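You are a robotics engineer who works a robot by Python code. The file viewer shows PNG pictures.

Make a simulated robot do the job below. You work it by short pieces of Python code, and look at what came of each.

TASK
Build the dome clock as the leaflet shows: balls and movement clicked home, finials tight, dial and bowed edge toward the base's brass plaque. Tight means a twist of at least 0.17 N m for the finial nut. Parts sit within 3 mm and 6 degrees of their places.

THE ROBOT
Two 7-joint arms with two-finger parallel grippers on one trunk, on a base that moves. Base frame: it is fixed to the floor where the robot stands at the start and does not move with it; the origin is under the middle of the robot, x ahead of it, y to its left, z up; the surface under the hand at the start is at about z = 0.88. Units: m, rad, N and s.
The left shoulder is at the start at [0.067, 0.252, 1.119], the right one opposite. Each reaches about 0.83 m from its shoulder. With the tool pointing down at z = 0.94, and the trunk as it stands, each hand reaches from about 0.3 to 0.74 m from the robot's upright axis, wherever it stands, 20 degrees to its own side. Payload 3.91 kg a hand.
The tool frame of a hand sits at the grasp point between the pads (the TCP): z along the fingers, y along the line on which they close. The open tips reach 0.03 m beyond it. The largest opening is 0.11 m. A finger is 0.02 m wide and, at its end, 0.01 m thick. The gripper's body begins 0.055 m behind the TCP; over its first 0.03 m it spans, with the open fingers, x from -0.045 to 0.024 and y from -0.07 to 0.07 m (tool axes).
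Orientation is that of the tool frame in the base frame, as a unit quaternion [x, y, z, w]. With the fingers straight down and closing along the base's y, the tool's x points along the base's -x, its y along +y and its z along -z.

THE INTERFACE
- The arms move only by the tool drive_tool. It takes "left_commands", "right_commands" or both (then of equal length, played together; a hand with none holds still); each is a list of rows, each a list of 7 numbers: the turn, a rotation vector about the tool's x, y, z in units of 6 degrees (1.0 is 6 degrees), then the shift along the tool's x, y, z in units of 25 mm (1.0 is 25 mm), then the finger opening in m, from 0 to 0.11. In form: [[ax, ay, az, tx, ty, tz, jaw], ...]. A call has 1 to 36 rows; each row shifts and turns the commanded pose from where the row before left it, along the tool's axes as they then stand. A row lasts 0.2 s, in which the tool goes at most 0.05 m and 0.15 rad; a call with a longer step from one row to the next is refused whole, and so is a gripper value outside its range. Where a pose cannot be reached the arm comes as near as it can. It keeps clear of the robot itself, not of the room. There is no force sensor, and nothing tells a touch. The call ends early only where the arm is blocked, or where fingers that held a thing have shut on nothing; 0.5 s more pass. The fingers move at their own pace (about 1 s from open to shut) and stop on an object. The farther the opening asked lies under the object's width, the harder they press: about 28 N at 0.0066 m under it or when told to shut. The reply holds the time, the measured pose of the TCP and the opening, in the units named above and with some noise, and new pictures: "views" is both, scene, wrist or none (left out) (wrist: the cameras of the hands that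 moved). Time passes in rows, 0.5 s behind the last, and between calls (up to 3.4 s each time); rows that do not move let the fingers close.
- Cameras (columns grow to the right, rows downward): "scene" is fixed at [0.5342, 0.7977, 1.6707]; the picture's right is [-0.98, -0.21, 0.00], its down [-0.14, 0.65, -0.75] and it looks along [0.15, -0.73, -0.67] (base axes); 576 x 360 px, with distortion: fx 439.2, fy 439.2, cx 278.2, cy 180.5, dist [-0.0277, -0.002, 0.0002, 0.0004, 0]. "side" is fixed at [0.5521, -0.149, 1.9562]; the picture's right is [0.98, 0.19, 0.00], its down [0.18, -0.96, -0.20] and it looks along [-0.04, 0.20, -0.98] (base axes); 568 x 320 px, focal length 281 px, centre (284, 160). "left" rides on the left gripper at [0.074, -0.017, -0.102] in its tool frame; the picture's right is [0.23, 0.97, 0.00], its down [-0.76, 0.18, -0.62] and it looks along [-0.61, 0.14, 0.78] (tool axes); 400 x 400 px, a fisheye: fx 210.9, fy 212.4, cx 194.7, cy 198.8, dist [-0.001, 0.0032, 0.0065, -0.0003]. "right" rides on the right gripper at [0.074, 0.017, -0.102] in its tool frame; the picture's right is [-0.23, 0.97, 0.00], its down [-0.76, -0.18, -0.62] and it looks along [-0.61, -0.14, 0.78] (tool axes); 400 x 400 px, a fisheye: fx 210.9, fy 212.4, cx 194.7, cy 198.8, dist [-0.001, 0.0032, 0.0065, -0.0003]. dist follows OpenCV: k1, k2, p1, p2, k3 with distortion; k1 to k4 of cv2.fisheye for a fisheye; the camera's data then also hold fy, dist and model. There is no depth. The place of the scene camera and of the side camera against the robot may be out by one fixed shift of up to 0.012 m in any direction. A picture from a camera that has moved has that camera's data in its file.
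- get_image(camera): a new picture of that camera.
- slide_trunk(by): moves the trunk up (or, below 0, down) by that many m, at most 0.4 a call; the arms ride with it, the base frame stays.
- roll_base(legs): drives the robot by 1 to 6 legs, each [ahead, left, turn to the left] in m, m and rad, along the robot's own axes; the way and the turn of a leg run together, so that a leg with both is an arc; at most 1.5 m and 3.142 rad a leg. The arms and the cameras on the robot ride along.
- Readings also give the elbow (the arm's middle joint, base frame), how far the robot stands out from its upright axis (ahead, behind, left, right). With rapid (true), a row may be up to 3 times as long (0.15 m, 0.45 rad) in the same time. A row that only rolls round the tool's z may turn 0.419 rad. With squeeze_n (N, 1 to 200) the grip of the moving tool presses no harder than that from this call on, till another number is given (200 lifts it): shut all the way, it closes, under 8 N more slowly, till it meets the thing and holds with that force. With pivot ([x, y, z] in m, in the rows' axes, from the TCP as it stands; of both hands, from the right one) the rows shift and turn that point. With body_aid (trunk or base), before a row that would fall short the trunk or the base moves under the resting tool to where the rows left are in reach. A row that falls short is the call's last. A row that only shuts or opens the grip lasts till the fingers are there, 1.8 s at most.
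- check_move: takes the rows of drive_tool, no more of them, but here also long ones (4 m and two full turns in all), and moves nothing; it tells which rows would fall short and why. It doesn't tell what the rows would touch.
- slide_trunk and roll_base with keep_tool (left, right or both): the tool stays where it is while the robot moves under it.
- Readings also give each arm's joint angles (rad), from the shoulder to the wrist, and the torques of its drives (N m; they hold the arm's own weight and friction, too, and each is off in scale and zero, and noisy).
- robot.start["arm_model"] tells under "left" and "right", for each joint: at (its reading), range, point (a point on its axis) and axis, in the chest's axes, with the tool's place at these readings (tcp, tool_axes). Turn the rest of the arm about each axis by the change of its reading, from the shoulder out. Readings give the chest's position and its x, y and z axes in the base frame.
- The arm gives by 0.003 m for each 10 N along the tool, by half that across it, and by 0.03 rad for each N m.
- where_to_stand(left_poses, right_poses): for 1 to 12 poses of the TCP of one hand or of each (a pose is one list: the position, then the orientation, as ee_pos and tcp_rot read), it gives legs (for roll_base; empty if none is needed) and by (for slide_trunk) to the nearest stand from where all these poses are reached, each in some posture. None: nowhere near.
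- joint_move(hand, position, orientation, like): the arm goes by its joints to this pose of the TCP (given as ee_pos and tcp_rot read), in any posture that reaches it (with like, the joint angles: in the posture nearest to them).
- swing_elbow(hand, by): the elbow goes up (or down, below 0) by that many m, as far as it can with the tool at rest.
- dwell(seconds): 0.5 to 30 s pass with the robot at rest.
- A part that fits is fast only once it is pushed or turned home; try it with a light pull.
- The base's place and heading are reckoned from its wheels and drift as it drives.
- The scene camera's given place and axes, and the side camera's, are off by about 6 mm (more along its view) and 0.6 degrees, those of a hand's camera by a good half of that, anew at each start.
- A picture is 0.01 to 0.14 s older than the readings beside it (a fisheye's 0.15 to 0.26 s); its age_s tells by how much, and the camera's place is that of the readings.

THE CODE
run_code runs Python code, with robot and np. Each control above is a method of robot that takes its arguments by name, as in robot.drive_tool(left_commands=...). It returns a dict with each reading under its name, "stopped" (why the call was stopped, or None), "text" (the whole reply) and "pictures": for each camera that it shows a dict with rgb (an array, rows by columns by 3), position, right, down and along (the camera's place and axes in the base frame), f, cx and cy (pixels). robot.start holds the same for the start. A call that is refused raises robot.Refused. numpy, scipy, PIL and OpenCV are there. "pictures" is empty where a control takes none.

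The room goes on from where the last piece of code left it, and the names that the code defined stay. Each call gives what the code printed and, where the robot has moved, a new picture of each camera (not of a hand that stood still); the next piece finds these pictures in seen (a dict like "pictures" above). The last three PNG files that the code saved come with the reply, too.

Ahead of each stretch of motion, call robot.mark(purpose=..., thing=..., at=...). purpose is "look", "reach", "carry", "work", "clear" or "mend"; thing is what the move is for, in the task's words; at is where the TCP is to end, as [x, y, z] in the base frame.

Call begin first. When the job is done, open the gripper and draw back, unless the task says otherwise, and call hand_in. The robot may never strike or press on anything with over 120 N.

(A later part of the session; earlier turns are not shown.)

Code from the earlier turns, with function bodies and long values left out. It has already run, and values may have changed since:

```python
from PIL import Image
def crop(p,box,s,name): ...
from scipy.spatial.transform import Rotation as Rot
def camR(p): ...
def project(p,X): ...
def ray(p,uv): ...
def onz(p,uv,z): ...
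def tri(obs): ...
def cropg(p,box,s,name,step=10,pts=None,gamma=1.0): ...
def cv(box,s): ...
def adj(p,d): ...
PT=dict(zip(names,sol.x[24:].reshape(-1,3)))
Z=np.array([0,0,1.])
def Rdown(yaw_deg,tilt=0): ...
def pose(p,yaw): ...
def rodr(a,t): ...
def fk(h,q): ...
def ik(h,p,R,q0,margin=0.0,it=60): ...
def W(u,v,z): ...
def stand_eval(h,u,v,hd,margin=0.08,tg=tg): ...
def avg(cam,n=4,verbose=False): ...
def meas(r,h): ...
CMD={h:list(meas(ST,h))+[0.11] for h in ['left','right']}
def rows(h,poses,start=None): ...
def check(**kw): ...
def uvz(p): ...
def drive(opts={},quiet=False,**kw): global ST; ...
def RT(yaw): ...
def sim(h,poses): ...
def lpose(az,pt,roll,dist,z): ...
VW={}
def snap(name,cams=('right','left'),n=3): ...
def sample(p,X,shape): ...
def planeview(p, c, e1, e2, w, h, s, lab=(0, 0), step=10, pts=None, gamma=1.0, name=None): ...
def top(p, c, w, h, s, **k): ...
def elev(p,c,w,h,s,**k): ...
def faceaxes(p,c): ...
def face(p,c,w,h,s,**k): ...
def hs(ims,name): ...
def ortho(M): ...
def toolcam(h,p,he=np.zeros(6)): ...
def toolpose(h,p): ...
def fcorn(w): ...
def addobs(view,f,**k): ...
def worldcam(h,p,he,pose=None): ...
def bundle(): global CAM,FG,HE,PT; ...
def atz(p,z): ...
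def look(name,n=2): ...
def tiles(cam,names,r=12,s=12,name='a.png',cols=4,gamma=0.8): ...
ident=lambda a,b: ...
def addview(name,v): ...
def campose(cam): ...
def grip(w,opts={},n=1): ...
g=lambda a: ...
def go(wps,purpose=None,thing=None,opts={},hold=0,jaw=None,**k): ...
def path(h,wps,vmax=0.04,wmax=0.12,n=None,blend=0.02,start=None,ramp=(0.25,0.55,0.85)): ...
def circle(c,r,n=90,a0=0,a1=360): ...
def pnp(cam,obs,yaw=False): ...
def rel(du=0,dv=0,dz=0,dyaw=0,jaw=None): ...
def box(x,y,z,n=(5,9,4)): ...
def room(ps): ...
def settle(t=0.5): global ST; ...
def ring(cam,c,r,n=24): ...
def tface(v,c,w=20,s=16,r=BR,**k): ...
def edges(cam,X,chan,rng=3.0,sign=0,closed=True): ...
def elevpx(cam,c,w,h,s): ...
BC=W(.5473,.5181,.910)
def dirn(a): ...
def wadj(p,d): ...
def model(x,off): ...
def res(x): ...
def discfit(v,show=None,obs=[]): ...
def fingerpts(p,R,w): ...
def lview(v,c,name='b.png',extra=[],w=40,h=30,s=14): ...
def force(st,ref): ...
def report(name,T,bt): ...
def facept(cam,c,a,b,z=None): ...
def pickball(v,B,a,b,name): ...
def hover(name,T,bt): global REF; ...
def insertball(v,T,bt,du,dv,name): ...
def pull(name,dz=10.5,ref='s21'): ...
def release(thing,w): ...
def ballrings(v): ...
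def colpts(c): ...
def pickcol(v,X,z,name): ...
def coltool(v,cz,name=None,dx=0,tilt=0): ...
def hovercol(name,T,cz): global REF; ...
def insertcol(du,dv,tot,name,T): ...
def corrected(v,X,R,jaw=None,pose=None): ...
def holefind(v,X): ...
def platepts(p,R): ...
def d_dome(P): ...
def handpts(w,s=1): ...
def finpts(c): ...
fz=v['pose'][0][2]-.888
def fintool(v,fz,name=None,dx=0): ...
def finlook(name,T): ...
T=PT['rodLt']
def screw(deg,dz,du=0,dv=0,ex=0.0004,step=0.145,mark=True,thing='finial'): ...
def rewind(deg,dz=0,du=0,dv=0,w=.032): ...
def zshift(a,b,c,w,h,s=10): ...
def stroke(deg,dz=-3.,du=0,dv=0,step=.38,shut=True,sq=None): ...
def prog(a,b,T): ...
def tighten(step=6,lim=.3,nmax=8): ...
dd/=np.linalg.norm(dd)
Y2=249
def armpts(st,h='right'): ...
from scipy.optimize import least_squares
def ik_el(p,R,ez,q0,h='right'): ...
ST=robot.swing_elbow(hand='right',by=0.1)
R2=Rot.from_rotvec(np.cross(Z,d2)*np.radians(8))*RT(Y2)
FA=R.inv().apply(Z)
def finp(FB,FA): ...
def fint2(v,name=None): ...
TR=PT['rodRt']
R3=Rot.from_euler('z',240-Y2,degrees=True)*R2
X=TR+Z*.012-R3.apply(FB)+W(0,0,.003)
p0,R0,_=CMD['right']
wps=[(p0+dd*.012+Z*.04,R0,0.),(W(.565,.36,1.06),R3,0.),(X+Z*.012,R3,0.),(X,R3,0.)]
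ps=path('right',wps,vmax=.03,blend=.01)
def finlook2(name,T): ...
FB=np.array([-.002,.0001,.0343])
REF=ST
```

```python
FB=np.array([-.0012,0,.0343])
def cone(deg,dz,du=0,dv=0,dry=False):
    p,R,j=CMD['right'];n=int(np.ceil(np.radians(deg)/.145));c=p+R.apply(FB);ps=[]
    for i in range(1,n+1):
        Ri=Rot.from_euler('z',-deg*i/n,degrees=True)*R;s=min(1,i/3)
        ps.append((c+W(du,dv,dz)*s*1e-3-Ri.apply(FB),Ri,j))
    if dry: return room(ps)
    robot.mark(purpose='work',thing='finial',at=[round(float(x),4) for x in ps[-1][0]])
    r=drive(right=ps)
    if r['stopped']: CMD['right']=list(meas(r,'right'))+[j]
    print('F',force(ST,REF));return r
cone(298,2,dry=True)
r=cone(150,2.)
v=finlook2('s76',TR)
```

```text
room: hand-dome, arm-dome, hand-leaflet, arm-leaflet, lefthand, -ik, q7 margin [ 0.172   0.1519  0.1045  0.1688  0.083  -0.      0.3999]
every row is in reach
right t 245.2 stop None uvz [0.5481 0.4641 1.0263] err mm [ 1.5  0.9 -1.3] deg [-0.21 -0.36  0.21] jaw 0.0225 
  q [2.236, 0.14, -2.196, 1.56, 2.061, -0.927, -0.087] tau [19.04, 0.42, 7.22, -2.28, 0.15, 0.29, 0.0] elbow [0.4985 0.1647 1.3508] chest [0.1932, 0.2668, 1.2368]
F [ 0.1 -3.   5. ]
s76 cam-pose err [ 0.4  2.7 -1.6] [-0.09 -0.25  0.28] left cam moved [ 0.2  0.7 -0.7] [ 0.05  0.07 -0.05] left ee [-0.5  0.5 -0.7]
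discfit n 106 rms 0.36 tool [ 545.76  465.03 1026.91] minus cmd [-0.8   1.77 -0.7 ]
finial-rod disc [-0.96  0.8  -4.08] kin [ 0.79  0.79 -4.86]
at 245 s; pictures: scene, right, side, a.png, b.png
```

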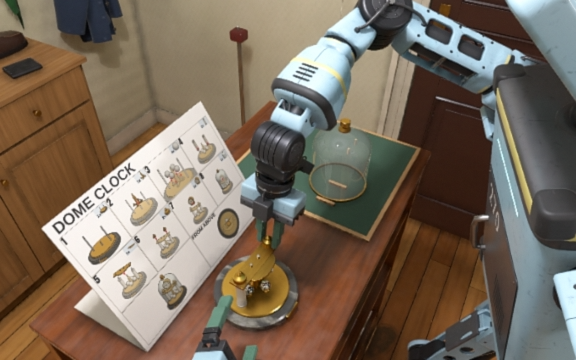

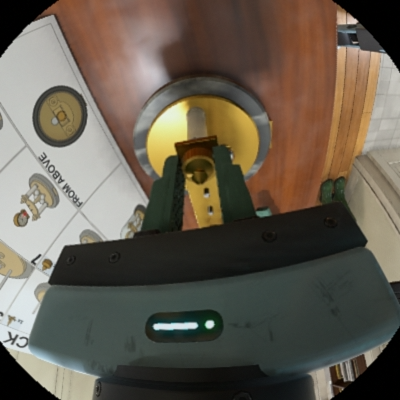

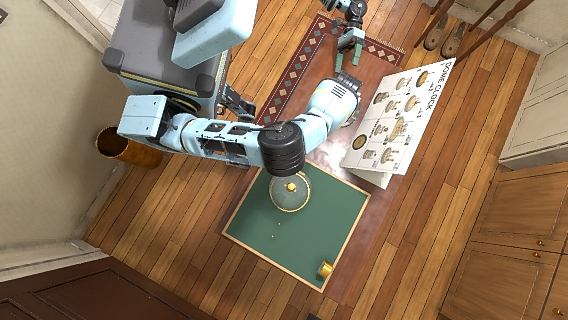

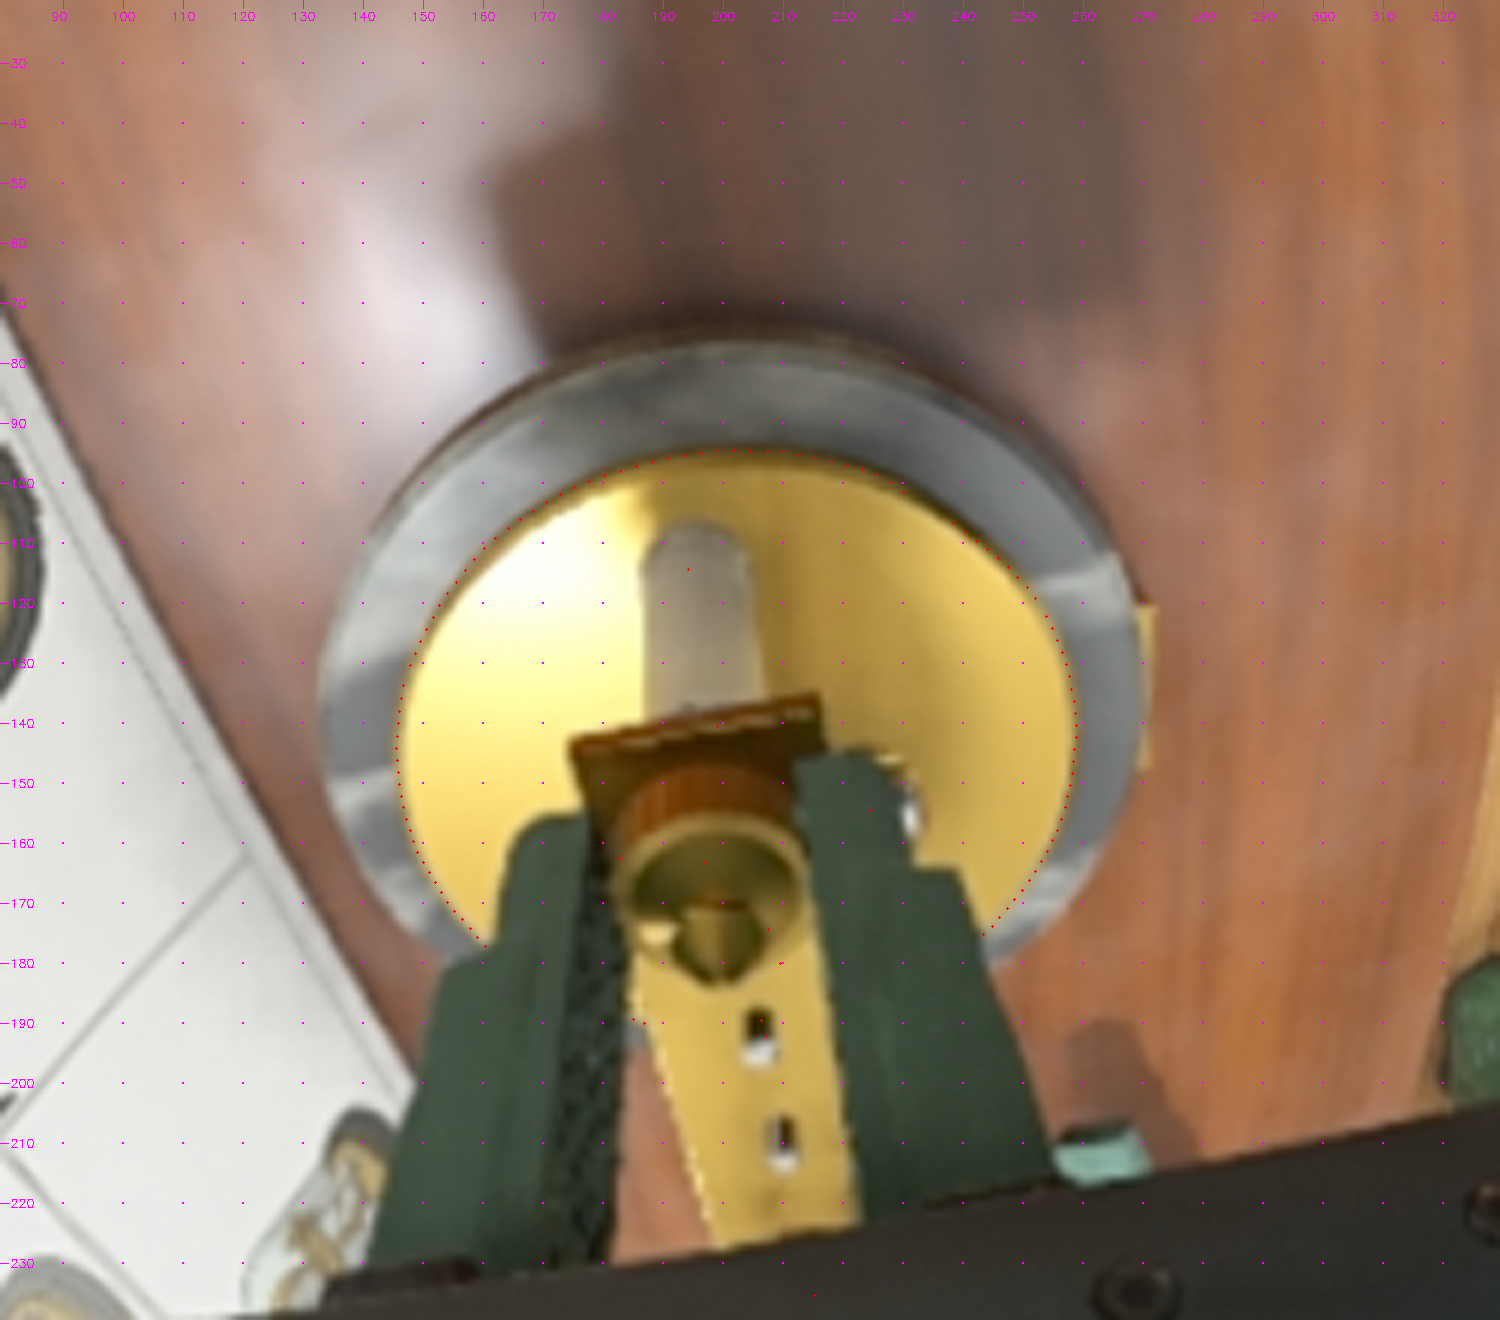

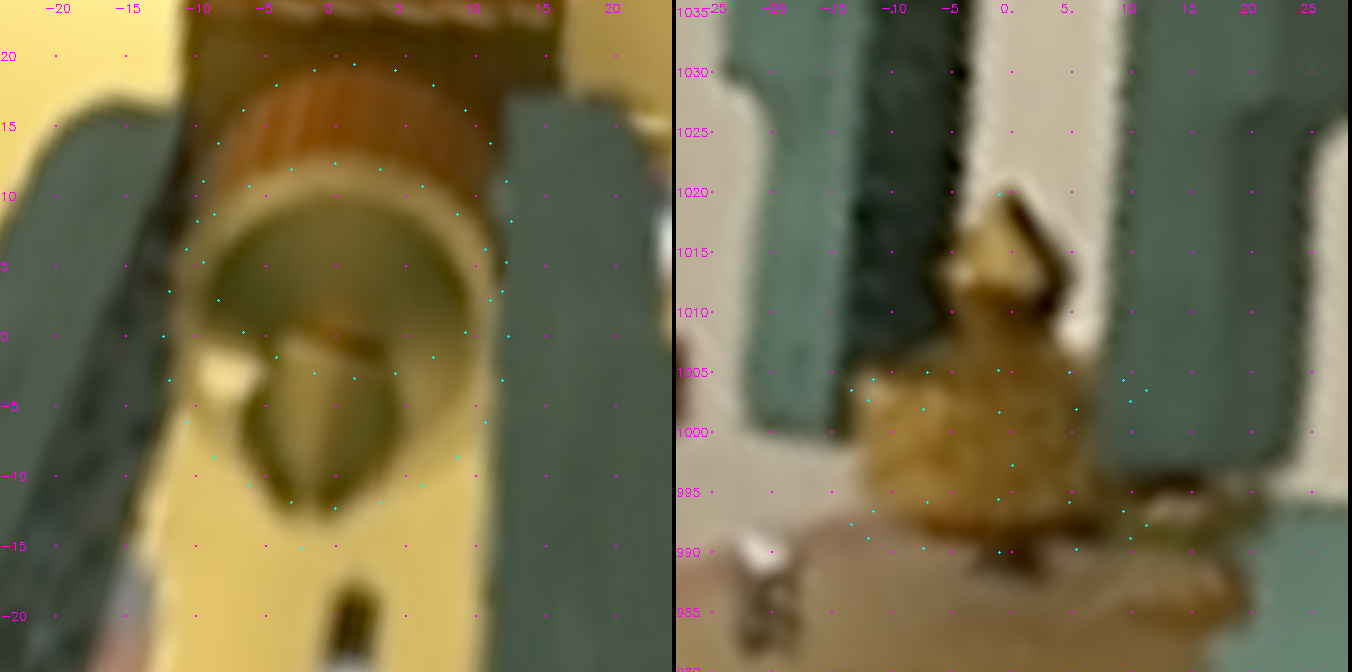

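```python
r=cone(150,0.,du=-.2,dv=-.8)
v=look('s77',n=3)
p,R,_=CMD['right'];c=p+R.apply(FB);print('cmd axis',uvz(c)*1e3)
hs([elev(VW[k]['L'],atz(TR,1.003),24,22,14,step=5,gamma=.8) for k in ['s76','s77']],'c.png')
```

```text
right t 249.3 stop None uvz [0.5447 0.4739 1.0249] err mm [ 1.3  0.4 -2.7] deg [-0.02 -0.13  0.23] jaw 0.0224 
  q [2.232, -0.052, -2.225, 1.384, 2.093, -1.175, 2.545] tau [21.08, 3.67, 6.56, -2.87, 0.1, 0.03, 0.08] elbow [0.4755 0.2242 1.3473] chest [0.1932, 0.2673, 1.2368]
F [-0.6 -0.3  1.7]
s77 cam-pose err [ 1.7  2.1 -3. ] [-0.05 -0.18  0.24] left cam moved [-0.   0.9 -1.2] [ 0.03  0.1  -0.06] left ee [-0.7  0.8 -1.1]
cmd axis [546.365  468.4245 993.8052]
at 249 s; pictures: scene, right, side, c.png
```

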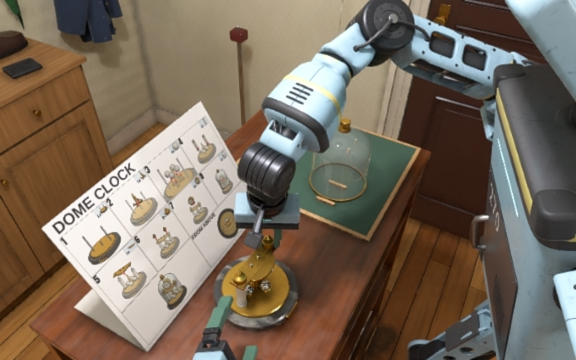

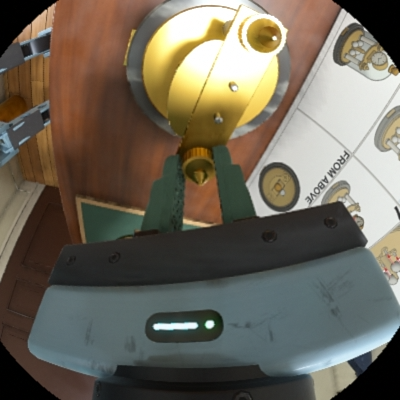

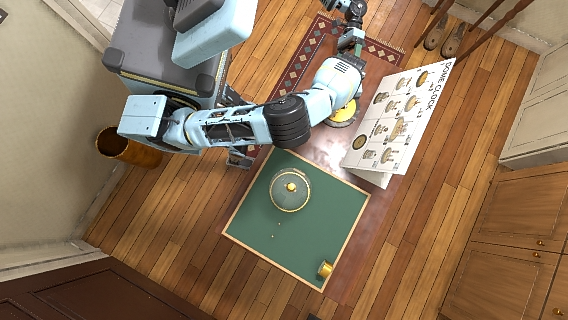

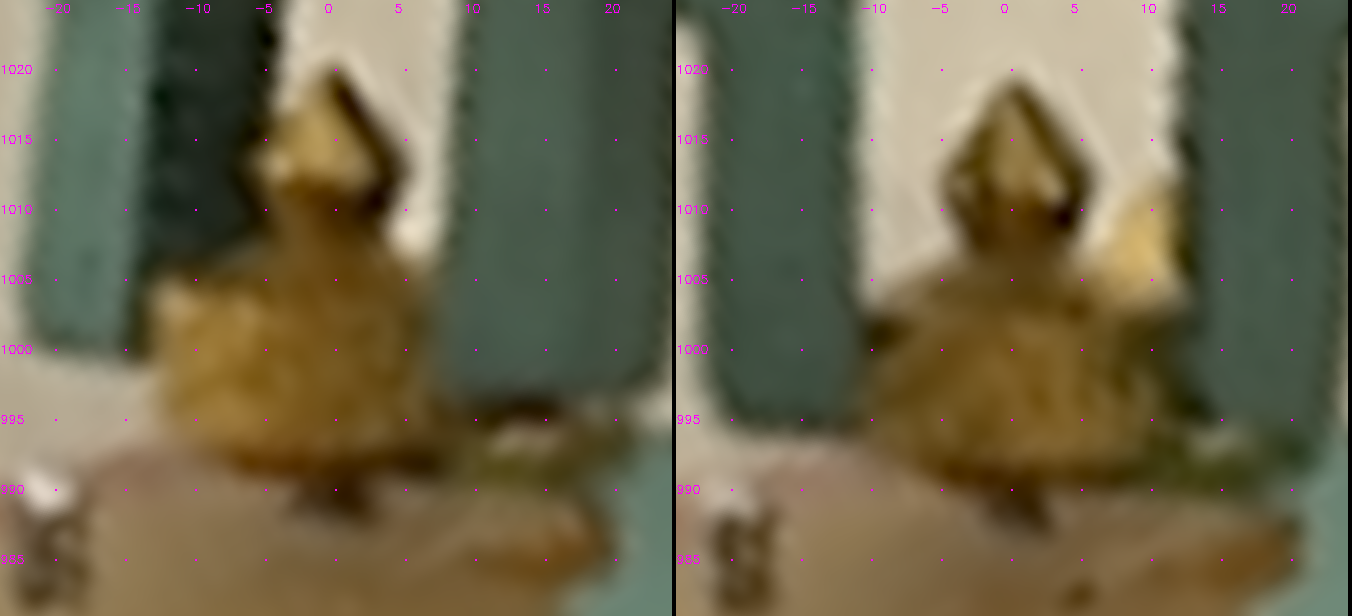

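```python
p,R,_=CMD['right'];e=W(.5466,.4686,1.0265)
robot.mark(purpose='reach',thing='finial',at=[round(float(x),4) for x in e])
ps=[(p,R,.032)]+path('right',[(e,RT(-48),.032)],n=2,ramp=(1,),start=[p,R,.032])
ps+=[(e,RT(-48+293*i/13),.032) for i in range(1,14)]
check(right=ps);drive(right=ps);REF=ST
v=look('s78');fintool(v,fz,name='a.png')
r=stroke(315,dz=-1.5,sq=9)
v=look('s79',n=4)
hs([elev(VW[k]['L'],atz(TR,1.003),24,22,14,step=5,gamma=.8) for k in ['s77','s79']],'c.png')
```

```text
every row is in reach
right t 253.2 stop None uvz [0.5488 0.4688 1.0232] err mm [ 2.2  0.2 -3.3] deg [0.17 0.15 0.52] jaw 0.0327 
  q [1.925, 0.176, -1.773, 1.442, 1.7, -1.401, -2.709] tau [22.01, 0.75, 8.27, -0.53, -0.15, 0.18, -0.05] elbow [0.5193 0.168  1.2622] chest [0.1934, 0.2673, 1.2365]
s78 cam-pose err [-1.3  2.1 -4.2] [ 0.12 -0.03  0.6 ] left cam moved [ 0.   0.8 -1.2] [ 0.03  0.1  -0.06] left ee [-0.6  0.7 -1.1]
right t 257.9 stop None uvz [0.5477 0.4694 1.0218] err mm [ 1.1  0.8 -3.2] deg [-0.1   0.05  0.13] jaw 0.0237 
  q [2.225, 0.04, -2.211, 1.44, 2.126, -1.07, 2.67] tau [21.59, 2.88, 6.25, -2.62, 0.1, 0.1, 0.07] elbow [0.489  0.1978 1.3462] chest [0.1938, 0.268, 1.2371]
F [-0.8  0.7 -0.6]
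s79 cam-pose err [ 0.5  1.6 -2.6] [ 0.01 -0.02  0.13] left cam moved [-1.3  0.2 -1.9] [-0.01  0.   -0.07] left ee [-1.2  0.8 -1.3]
at 258 s; pictures: scene, right, side, a.png, c.png
```

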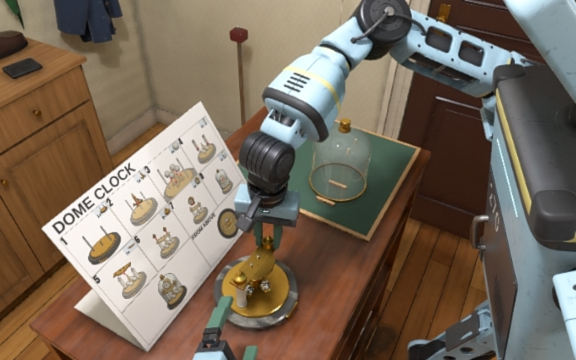

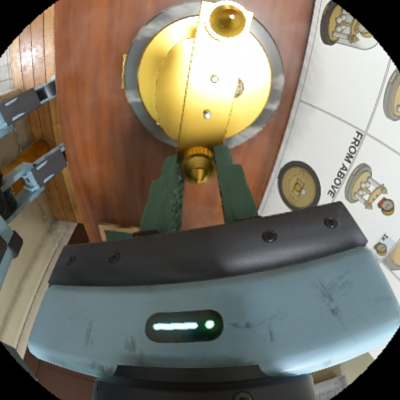

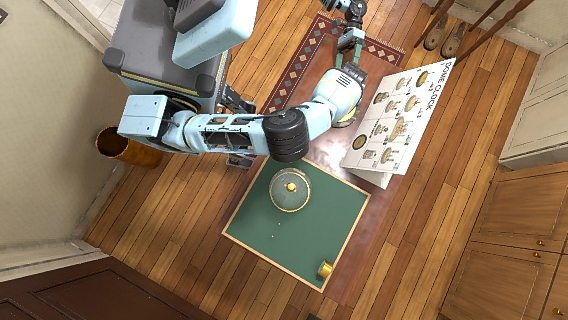

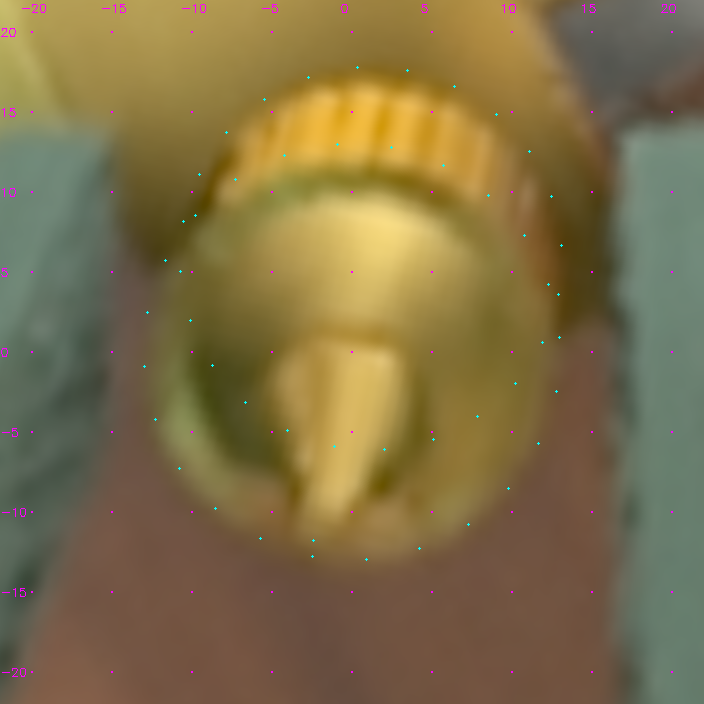

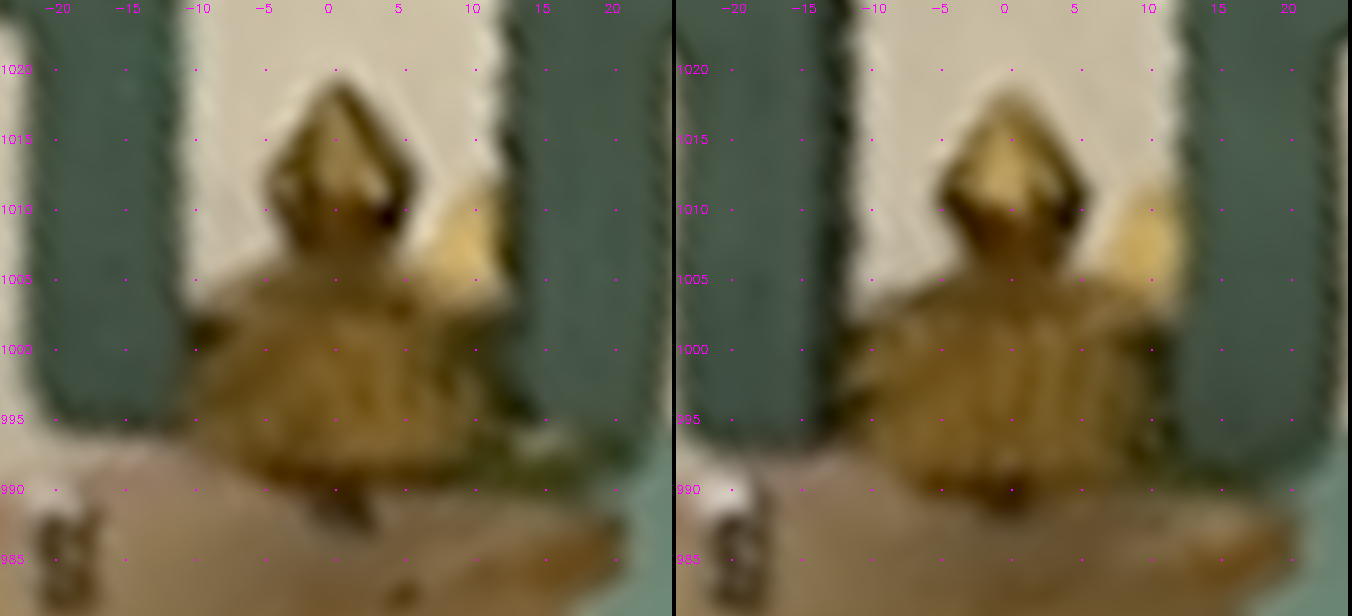

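```python
def prog2(a,b):
    A,B=VW[a]['L'],VW[b]['L'];f=zshift(A,B,atz(TR,1.011),7,10);p=zshift(A,B,atz(BC,.978)-W(0,.015,0),25,10)
    print(a,b,'finial',f,'plate',p,'sunk',round(p[1]-f[1],2));return p[1]-f[1]
prog2('s77','s79');last='s79'
for k in ['s80','s81']:
    rewind(315,dz=1.0)
    r=stroke(315,dz=-1.2,sq=9)
    v=look(k,n=4);d=prog2(last,k);last=k
    if d<.45 or r['stopped']: break
prog2('s77',last)
hs([elev(VW[k]['L'],atz(TR,1.003),18,22,14,step=5,gamma=.8) for k in ['s79','s80','s81'] if k in VW],'c.png')
```

```text
s77 s79 finial [-0.33 -0.72] plate [-0.36  0.26] sunk 0.98
right t 261.8 stop None uvz [0.5483 0.4708 1.0231] err mm [ 1.7  2.2 -2.9] deg [0.   0.   0.41] jaw 0.0316 
  q [1.927, 0.176, -1.773, 1.443, 1.7, -1.405, -2.705] tau [22.15, 0.53, 8.5, -0.85, 0.08, 0.07, 0.04] elbow [0.5232 0.1658 1.2611] chest [0.1939, 0.268, 1.2369]
right t 266.4 stop None uvz [0.548  0.4693 1.022 ] err mm [ 1.4  0.7 -2.8] deg [ 0.1  -0.05  0.13] jaw 0.0239 
  q [2.206, 0.052, -2.187, 1.44, 2.093, -1.087, 2.686] tau [22.3, 2.01, 6.94, -2.48, -0.18, 0.12, 0.05] elbow [0.4914 0.1946 1.341 ] chest [0.1935, 0.2679, 1.2374]
F [-1.6  0.6 -1.1]
s80 cam-pose err [ 0.6  1.3 -2.9] [ 0.01 -0.1   0.13] left cam moved [-1.3  0.2 -1.7] [-0.   -0.02 -0.06] left ee [-1.2  0.8 -1. ]
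s79 s80 finial [ 0.1  -0.81] plate [-0.09 -0.05] sunk 0.76
right t 270.3 stop None uvz [0.5481 0.4691 1.0221] err mm [ 1.5  0.5 -3.7] deg [-0.09 -0.08  0.67] jaw 0.0317 
  q [1.93, 0.175, -1.782, 1.44, 1.707, -1.398, -2.712] tau [21.48, 1.22, 8.86, -0.94, -0.17, 0.15, 0.06] elbow [0.5204 0.1676 1.2625] chest [0.1936, 0.268, 1.2371]
right t 274.9 stop None uvz [0.5469 0.4686 1.021 ] err mm [ 0.3 -0.  -3.6] deg [0.   0.   0.13] jaw 0.0236 
  q [2.194, 0.059, -2.168, 1.442, 2.072, -1.1, 2.695] tau [22.03, 2.11, 6.83, -2.7, -0.16, 0.04, -0.03] elbow [0.4965 0.1921 1.3375] chest [0.1935, 0.2679, 1.2374]
F [-1.6  0.9 -1.1]
s81 cam-pose err [ 0.2  2.  -4.1] [ 0.01 -0.01  0.17] left cam moved [-1.3  0.2 -1.8] [-0.01 -0.02 -0.06] left ee [-1.2  0.8 -1.1]
s80 s81 finial [ 0.01 -0.83] plate [0.11 0.02] sunk 0.85
s77 s81 finial [-0.31 -2.41] plate [-0.28  0.25] sunk 2.66
at 275 s; pictures: scene, side, c.png
```

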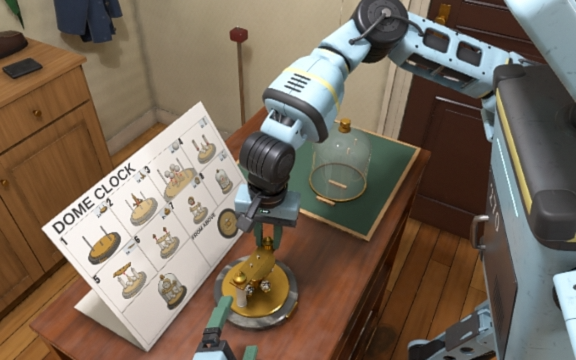

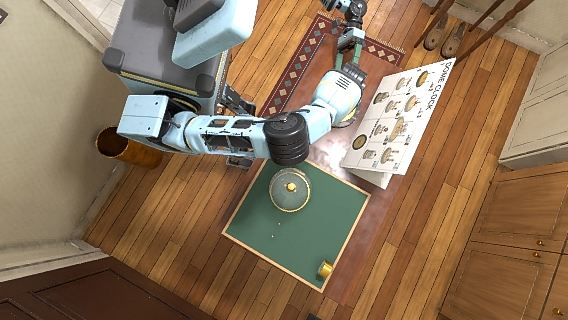

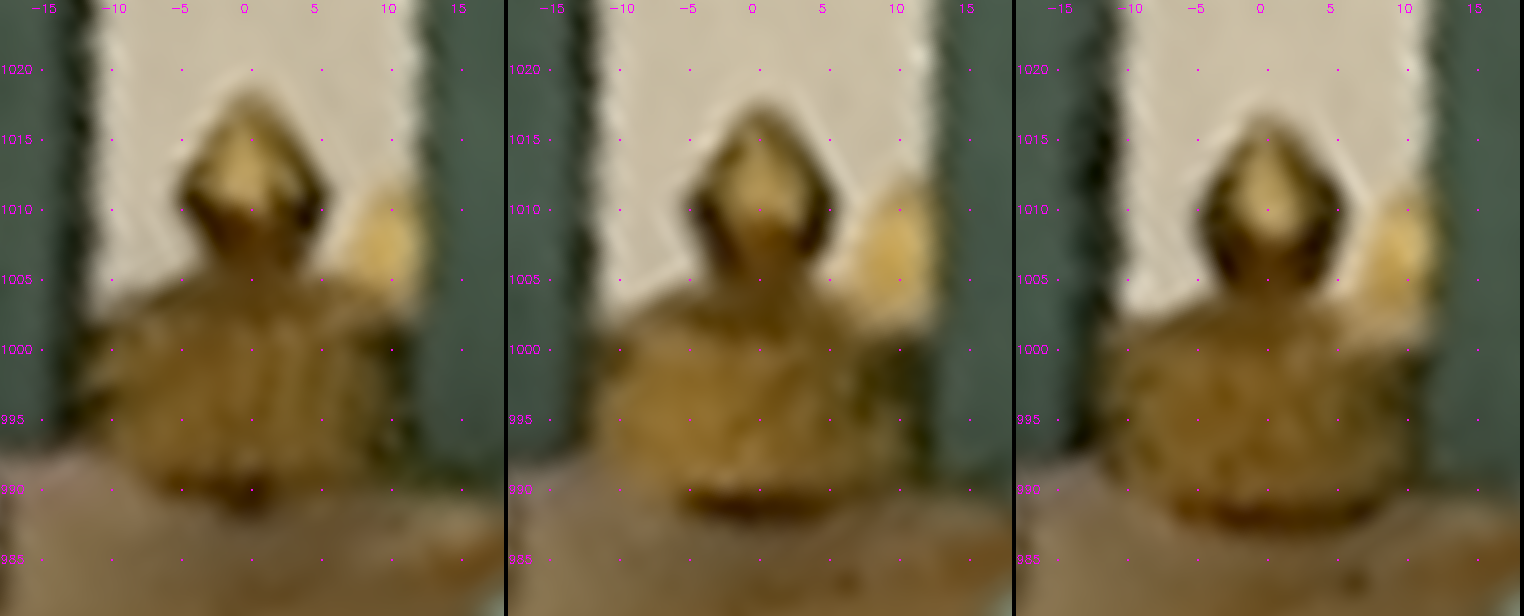

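```python
rewind(320,dz=1.2)
r=stroke(255,dz=-1.2,sq=9)
v=look('s82',n=4)
hs([elev(VW[k]['L'],atz(TR,1.003),18,22,14,step=5,gamma=.8) for k in ['s81','s82']]+[elev(v['L'],atz(T,1.003),18,22,14,step=5,gamma=.8)],'c.png')
```

```text
right t 278.6 stop None uvz [0.5472 0.4706 1.0232] err mm [ 0.6  2.  -2.6] deg [-0.08  0.08  0.7 ] jaw 0.0325 
  q [1.913, 0.176, -1.756, 1.438, 1.686, -1.419, -2.798] tau [21.76, 0.43, 8.54, -0.63, -0.08, 0.11, 0.04] elbow [0.519  0.1646 1.2559] chest [0.1936, 0.2679, 1.2372]
right t 282.7 stop None uvz [0.5471 0.4688 1.022 ] err mm [ 0.5  0.2 -2.6] deg [-0.1  -0.13  0.23] jaw 0.0239 
  q [2.103, 0.112, -2.035, 1.44, 1.93, -1.203, 1.607] tau [21.47, 1.81, 7.48, -2.71, 0.01, -0.02, 0.2] elbow [0.5075 0.1789 1.3119] chest [0.1935, 0.2679, 1.2375]
F [-0.7  1.1 -1.2]
s82 cam-pose err [ 0.2  1.7 -3. ] [-0.1  -0.09  0.44] left cam moved [-1.2  0.2 -1.6] [-0.   -0.03 -0.06] left ee [-1.1  0.8 -0.9]
at 283 s; pictures: scene, right, side, c.png
```

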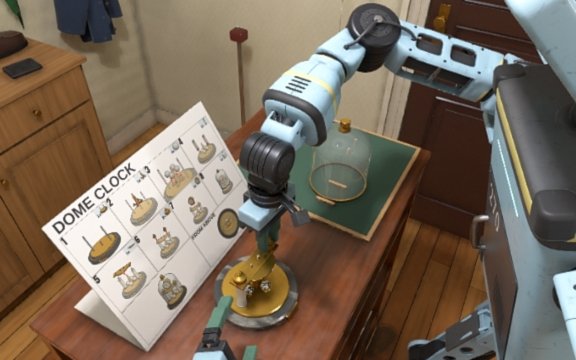

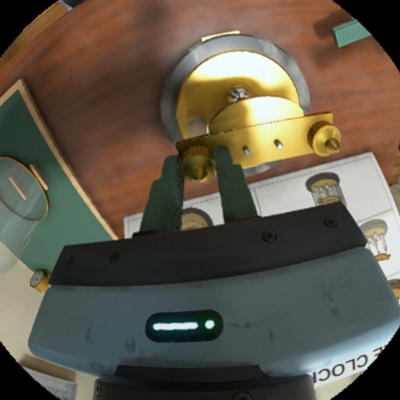

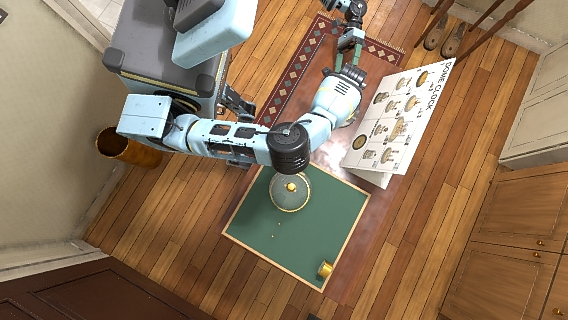

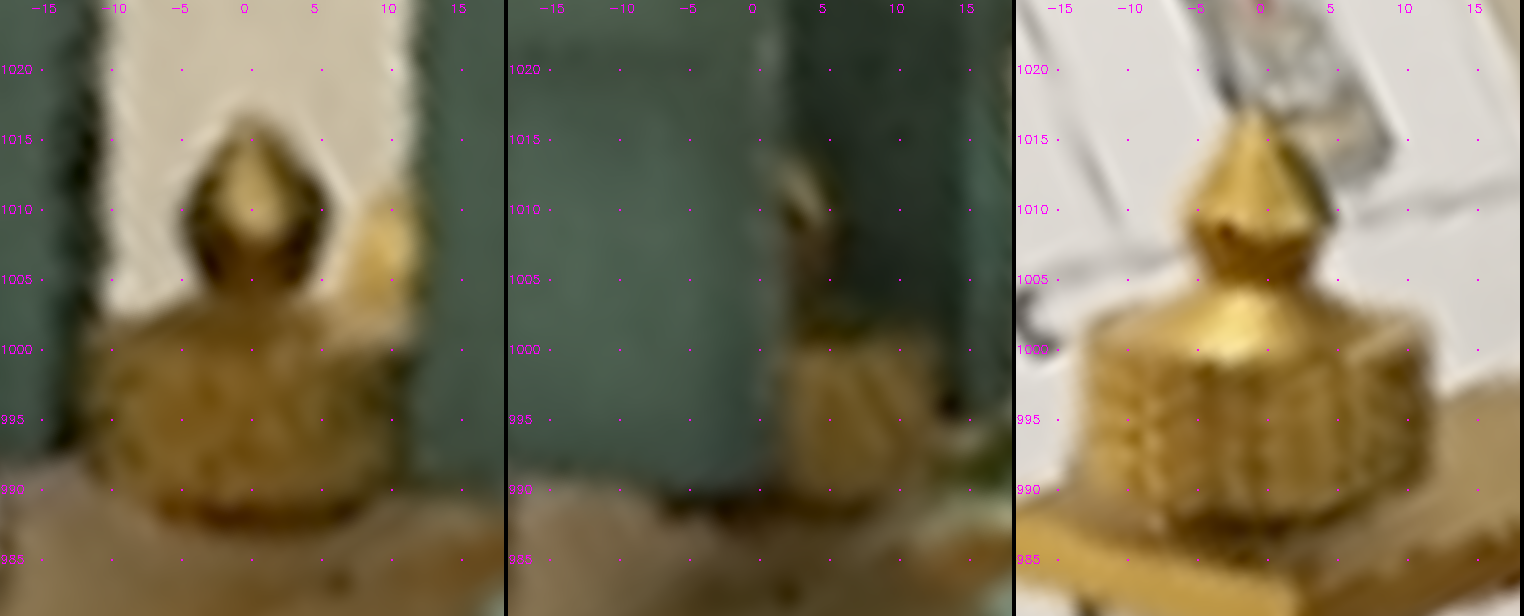

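```python
grip(0.,opts=dict(squeeze_n=200))
tighten(step=6,lim=.33,nmax=10)
v=look('s83',n=4);print(zshift(VW['s82']['L'],v['L'],atz(T,.99),14,14))
```

```text
right t 283.1 stop None uvz [0.5471 0.4688 1.022 ] err mm [ 0.5  0.2 -2.6] deg [-0.1  -0.13  0.23] jaw 0.023 
  q [2.103, 0.112, -2.033, 1.44, 1.93, -1.203, 1.607] tau [21.67, 1.93, 7.56, -2.3, 0.05, -0.03, 0.06] elbow [0.5075 0.1789 1.3119] chest [0.1934, 0.2679, 1.2375]
0 q7 1.702 jaw 0.023 tau7 0.25 lag 0.82 None [ 0.5  1.8 -1.9]
1 q7 1.801 jaw 0.0232 tau7 0.34 lag 0.72 None [-0.8 -0.3  0.4]
s83 cam-pose err [ 1.   2.6 -3.5] [ 0.02 -0.11  0.77] left cam moved [-0.9 -0.8 -0.7] [ 0.04 -0.05  0.03] left ee [-1.7  0.1 -0.4]
[ 0.46 -0.86]
at 284 s; pictures: scene, right, side
```

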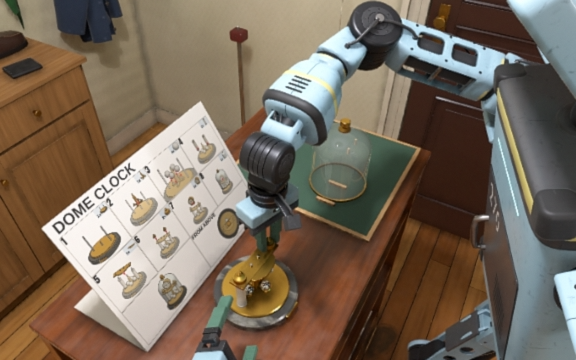

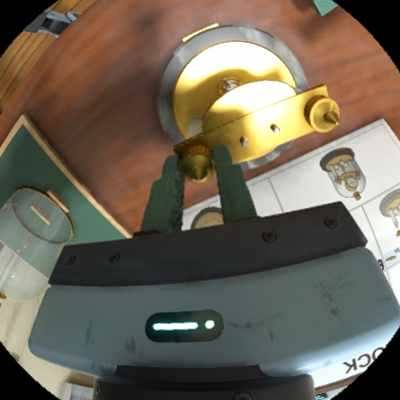

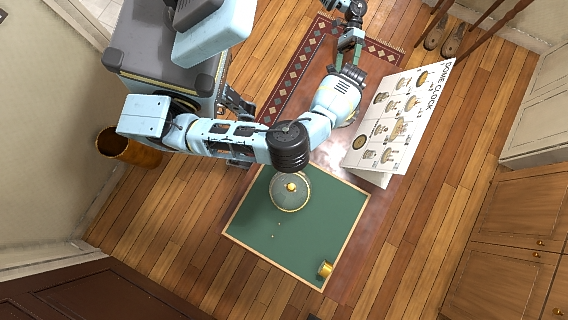

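```python
tighten(step=4,lim=.33,nmax=1)
X=W(.787,-.043,.92);c=[]
for k,w in VW.items():
    if 'R' in w:
        d=uvz(w['R']['position']-X);px=project(w['R'],X[None])[0]
        if np.linalg.norm(d)<.33 and 15<px[0]<385 and 5<px[1]<235: c.append((np.linalg.norm(d),k));print(k,np.round(d*1e3),np.round(px))
c=[k for _,k in sorted(c)]
ims=[face(VW[k]['R'],X,45,45,4.4,step=0,gamma=.7) for k in c[:8]];print(c[:8])
ims+=[np.zeros_like(ims[0])]*(8-len(ims))
Image.fromarray(np.vstack([np.hstack(ims[:4]),np.hstack(ims[4:])])).save('b.png')
```

```text
0 q7 1.869 jaw 0.0238 tau7 0.37 lag 0.95 None [ 0.1  0.6 -0.5]
s6 [-148.   91.  250.] [140. 173.]
s7 [-143.   66.  120.] [105. 231.]
s8 [-143.   66.  120.] [105. 231.]
s9 [-143.   65.  144.] [113. 213.]
s26 [-198. -117.  132.] [ 50. 234.]
s31 [ -76. -112.  134.] [140. 214.]
s36 [-228.  -71.  187.] [ 37. 180.]
s37 [-227.  -72.  149.] [ 22. 199.]
['s31', 's7', 's8', 's9', 's26', 's37', 's36', 's6']
at 285 s; pictures: scene, right, side, b.png
```

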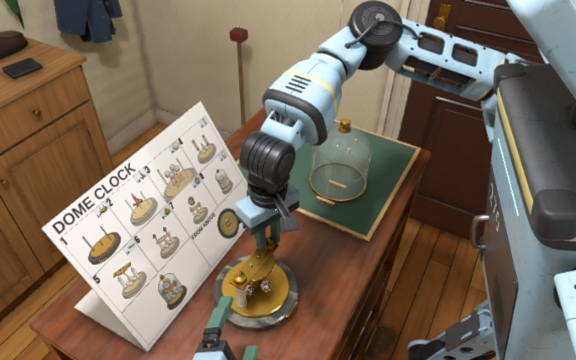

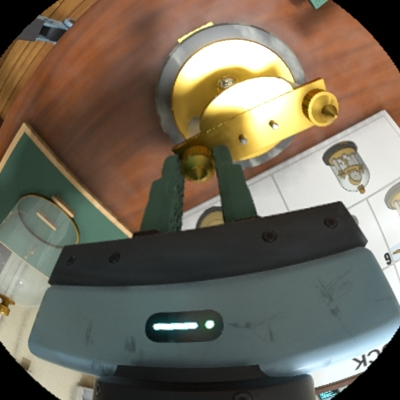

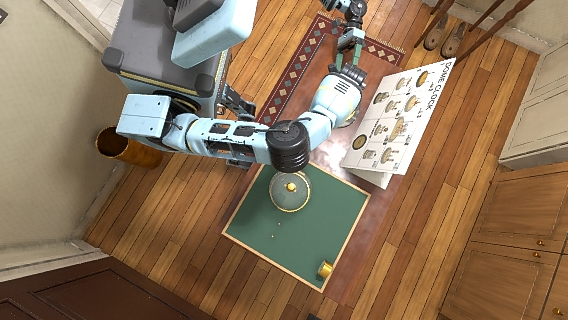

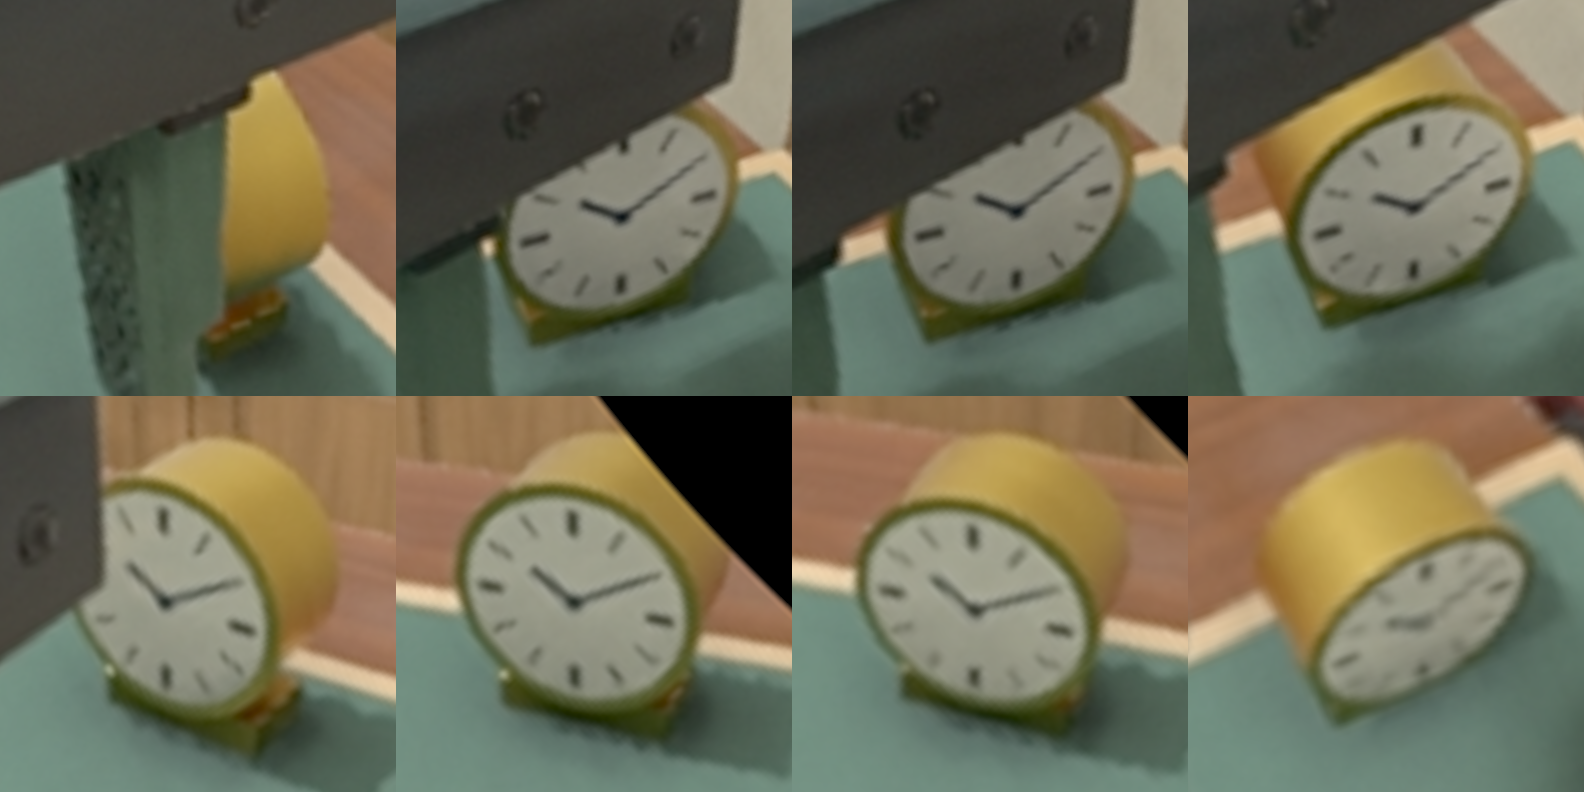

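```python
def facept(cam,c,w,h,s,px):
    d=c-cam['position'];d/=np.linalg.norm(d);e1=np.cross(d,Z);e1/=np.linalg.norm(e1);e2=np.cross(e1,d)
    return c+e1*(px[0]/s-w)*1e-3+e2*(h-px[1]/s)*1e-3
obs={'s9':((1188,0),dict(c=(1415,207),t12=(1417,135),t3=(1497,186),t6=(1414,270),t9=(1327,233),FLb=(1328,326),FRb=(1486,279))),
's37':((396,396),dict(c=(575,603),t12=(573,524),t3=(660,620),t6=(576,677),t9=(490,586),FLb=(503,703),FRb=(667,737))),
's26':((0,396),dict(c=(166,602),t12=(164,521),t3=(243,628),t6=(166,678),FLb=(109,697),FRb=(255,755),FRt=(254,726),BRt=(298,686),BRb=(299,711))),
's36':((792,396),dict(c=(976,610),t12=(973,538),t3=(1061,630),t6=(975,677),t9=(892,592),FLb=(902,692),FRb=(1064,730))),
's7':((396,0),dict(c=(623,217),t12=(624,143),t3=(704,197),t6=(621,284),t9=(534,240),FLb=(533,346),FLt=(531,319))),
's31':((0,0),dict(FRb=(213,363),FRt=(212,338),BRt=(286,303),BRb=(286,326))),
's6':((1188,396),dict(t12=(1427,571),t3=(1500,587),t6=(1424,668),t9=(1346,661),FLb=(1337,723)))}
def mvmodel(x):
    zc,rt,xd,a,b,h=x
    return dict(c=(-xd,0,zc),t12=(-xd,0,zc+rt),t6=(-xd,0,zc-rt),t3=(-xd,-rt,zc),t9=(-xd,rt,zc),FLb=(-a,b,0),FRb=(-a,-b,0),FLt=(-a,b,h),FRt=(-a,-b,h),BRt=(a,-b,h),BRb=(a,-b,0))
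def mvw(pose,P):
    Q=Rot.from_euler('z',pose[3],degrees=True).apply(np.atleast_2d(P))+pose[:3];return np.array([W(*q) for q in Q])*1e-3
def res(x):
    m=mvmodel(x[4:10]);out=[]
    for i,(k,(o,d)) in enumerate(obs.items()):
        cam=VW[k]['R'];off=x[10+3*i:13+3*i]*1e-3
        for n,px in d.items():
            q=facept(cam,X,45,45,4.4,(px[0]-o[0],px[1]-o[1]));r=q-cam['position'];r/=np.linalg.norm(r)
            out+=list(np.cross(mvw(x[:4],m[n])[0]+off-cam['position'],r)*1e3)
    return np.r_[out,x[10:]*.25]
r=least_squares(res,np.r_[789,-43,888,0,35,22,15,11,21,8,np.zeros(3*len(obs))]);print(np.round(r.x[:10],2),np.round(r.x[10:].reshape(-1,3),1),np.sqrt(np.mean(r.fun**2)))
MP=r.x[:4].copy();MX=r.x[4:10].copy()
def mvpts(Rr=28.5,xb=None,n=36):
    zc,rt,xd,a,b,h=MX;xb=xd if xb is None else xb;t=np.linspace(0,2*np.pi,n,endpoint=False)
    return np.r_[np.c_[-xd+0*t,Rr*np.cos(t),zc+Rr*np.sin(t)],np.c_[xb+0*t,Rr*np.cos(t),zc+Rr*np.sin(t)],[(i*a,j*b,k*h) for i in(-1,1) for j in (-1,1) for k in (0,1)]]
ims=[face(VW[k]['R'],X,45,45,6,step=0,gamma=.7,pts=mvw(MP,mvpts())+r.x[10+3*list(obs).index(k):][:3]*1e-3) for k in ['s31','s9','s26','s37','s36','s6']]
Image.fromarray(np.vstack([np.hstack(ims[:3]),np.hstack(ims[3:])])).save('b.png')
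```

```text
[786.87 -44.57 891.62  -2.83  34.58  19.45  14.22   9.96  20.37   7.88] [[ 0.7 -0.2  1.9]
 [-0.1  0.7  0.3]
 [-1.6  0.  -0.3]
 [ 1.4 -0.1 -0.6]
 [ 0.   0.9 -1.4]
 [-0.4 -1.1  0.4]
 [-0.1 -0.2 -0.3]] 0.22876944581901362
at 285 s; pictures: b.png
```

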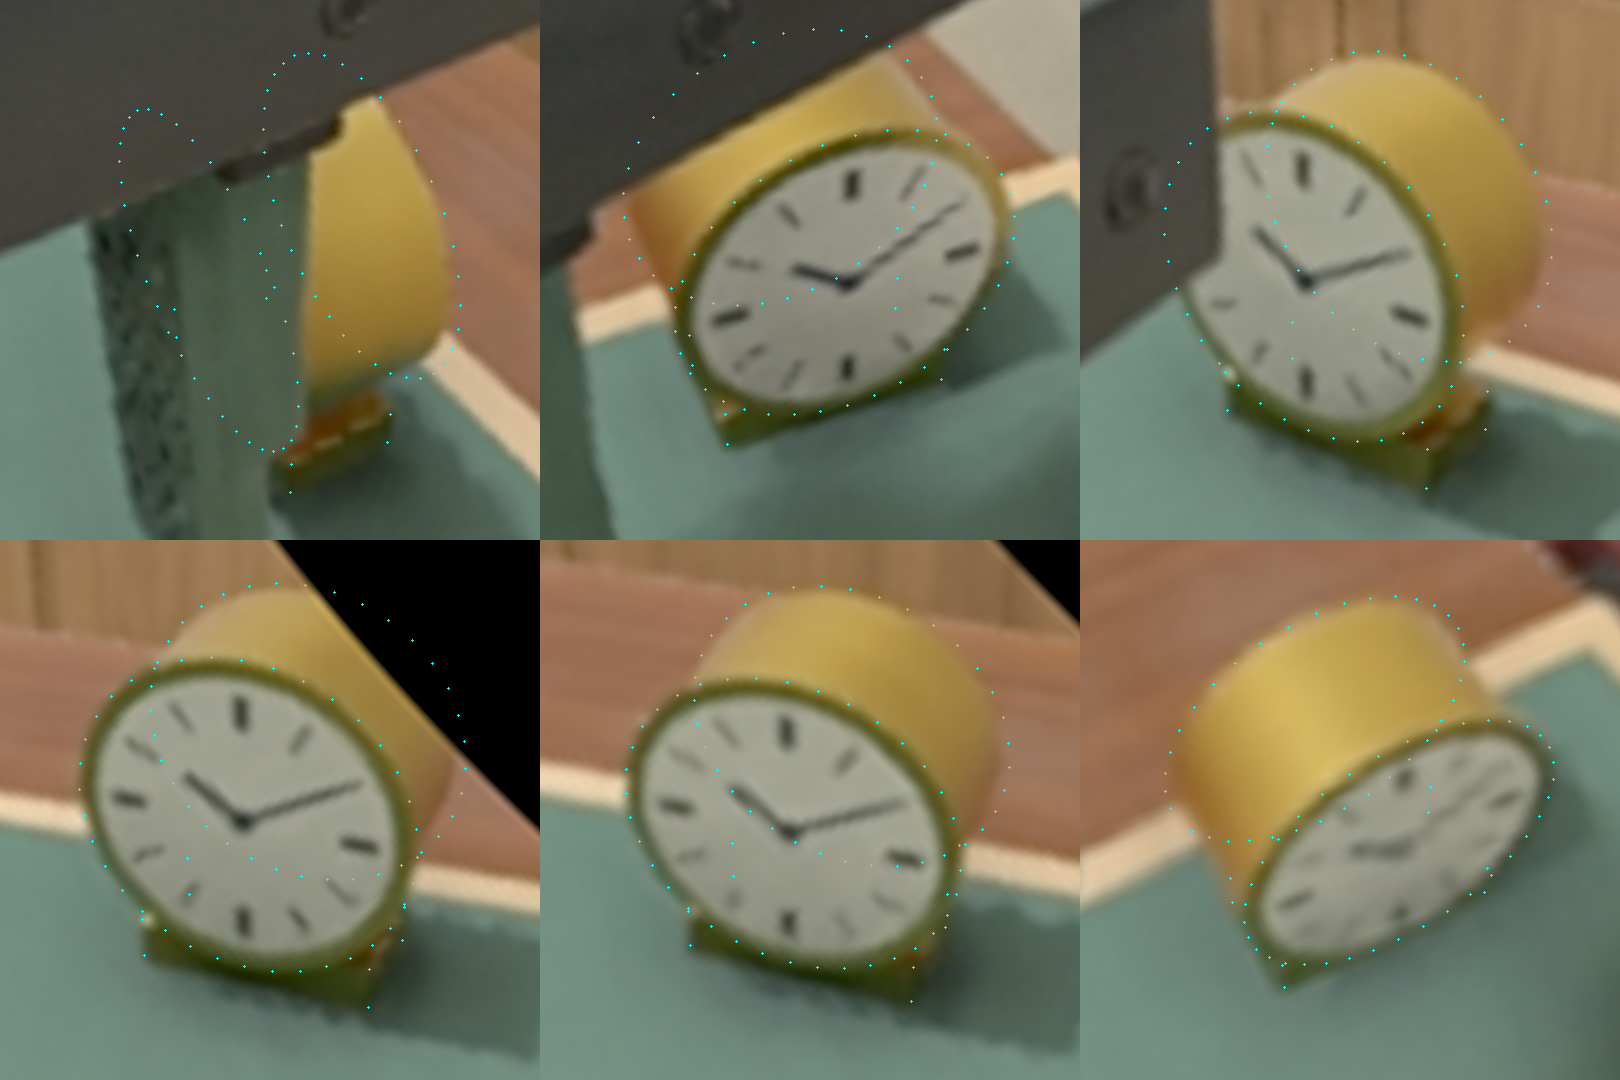

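```python
MP=np.array([789.5,-44.5,888.,-2.8]);MX[0]=35.2
GM=W(MP[0],MP[1],933)*1e-3;RM=RT(90+MP[3])
p0,R0,_=CMD['right']
wps=[(atz(p0,1.08),RT(-15),.04),(W(.61,.30,1.14),RT(30),.05),(W(.73,.09,1.10),RT(75),.05),(GM+Z*.07,RM,.05)]
ps=path('right',wps,start=[p0,R0,.034],blend=.015);ps2=ps+path('right',[(GM,RM,.05)],start=ps[-1]);print(len(ps));room(ps2)
```

```text
22
room: hand-dome, arm-dome, hand-leaflet, arm-leaflet, lefthand, -ik, q7 margin [ 0.0696  0.1299  0.1354  0.187   0.0979 -0.0002  1.1376]
every row is in reach
at 285 s; pictures: scene, side
```

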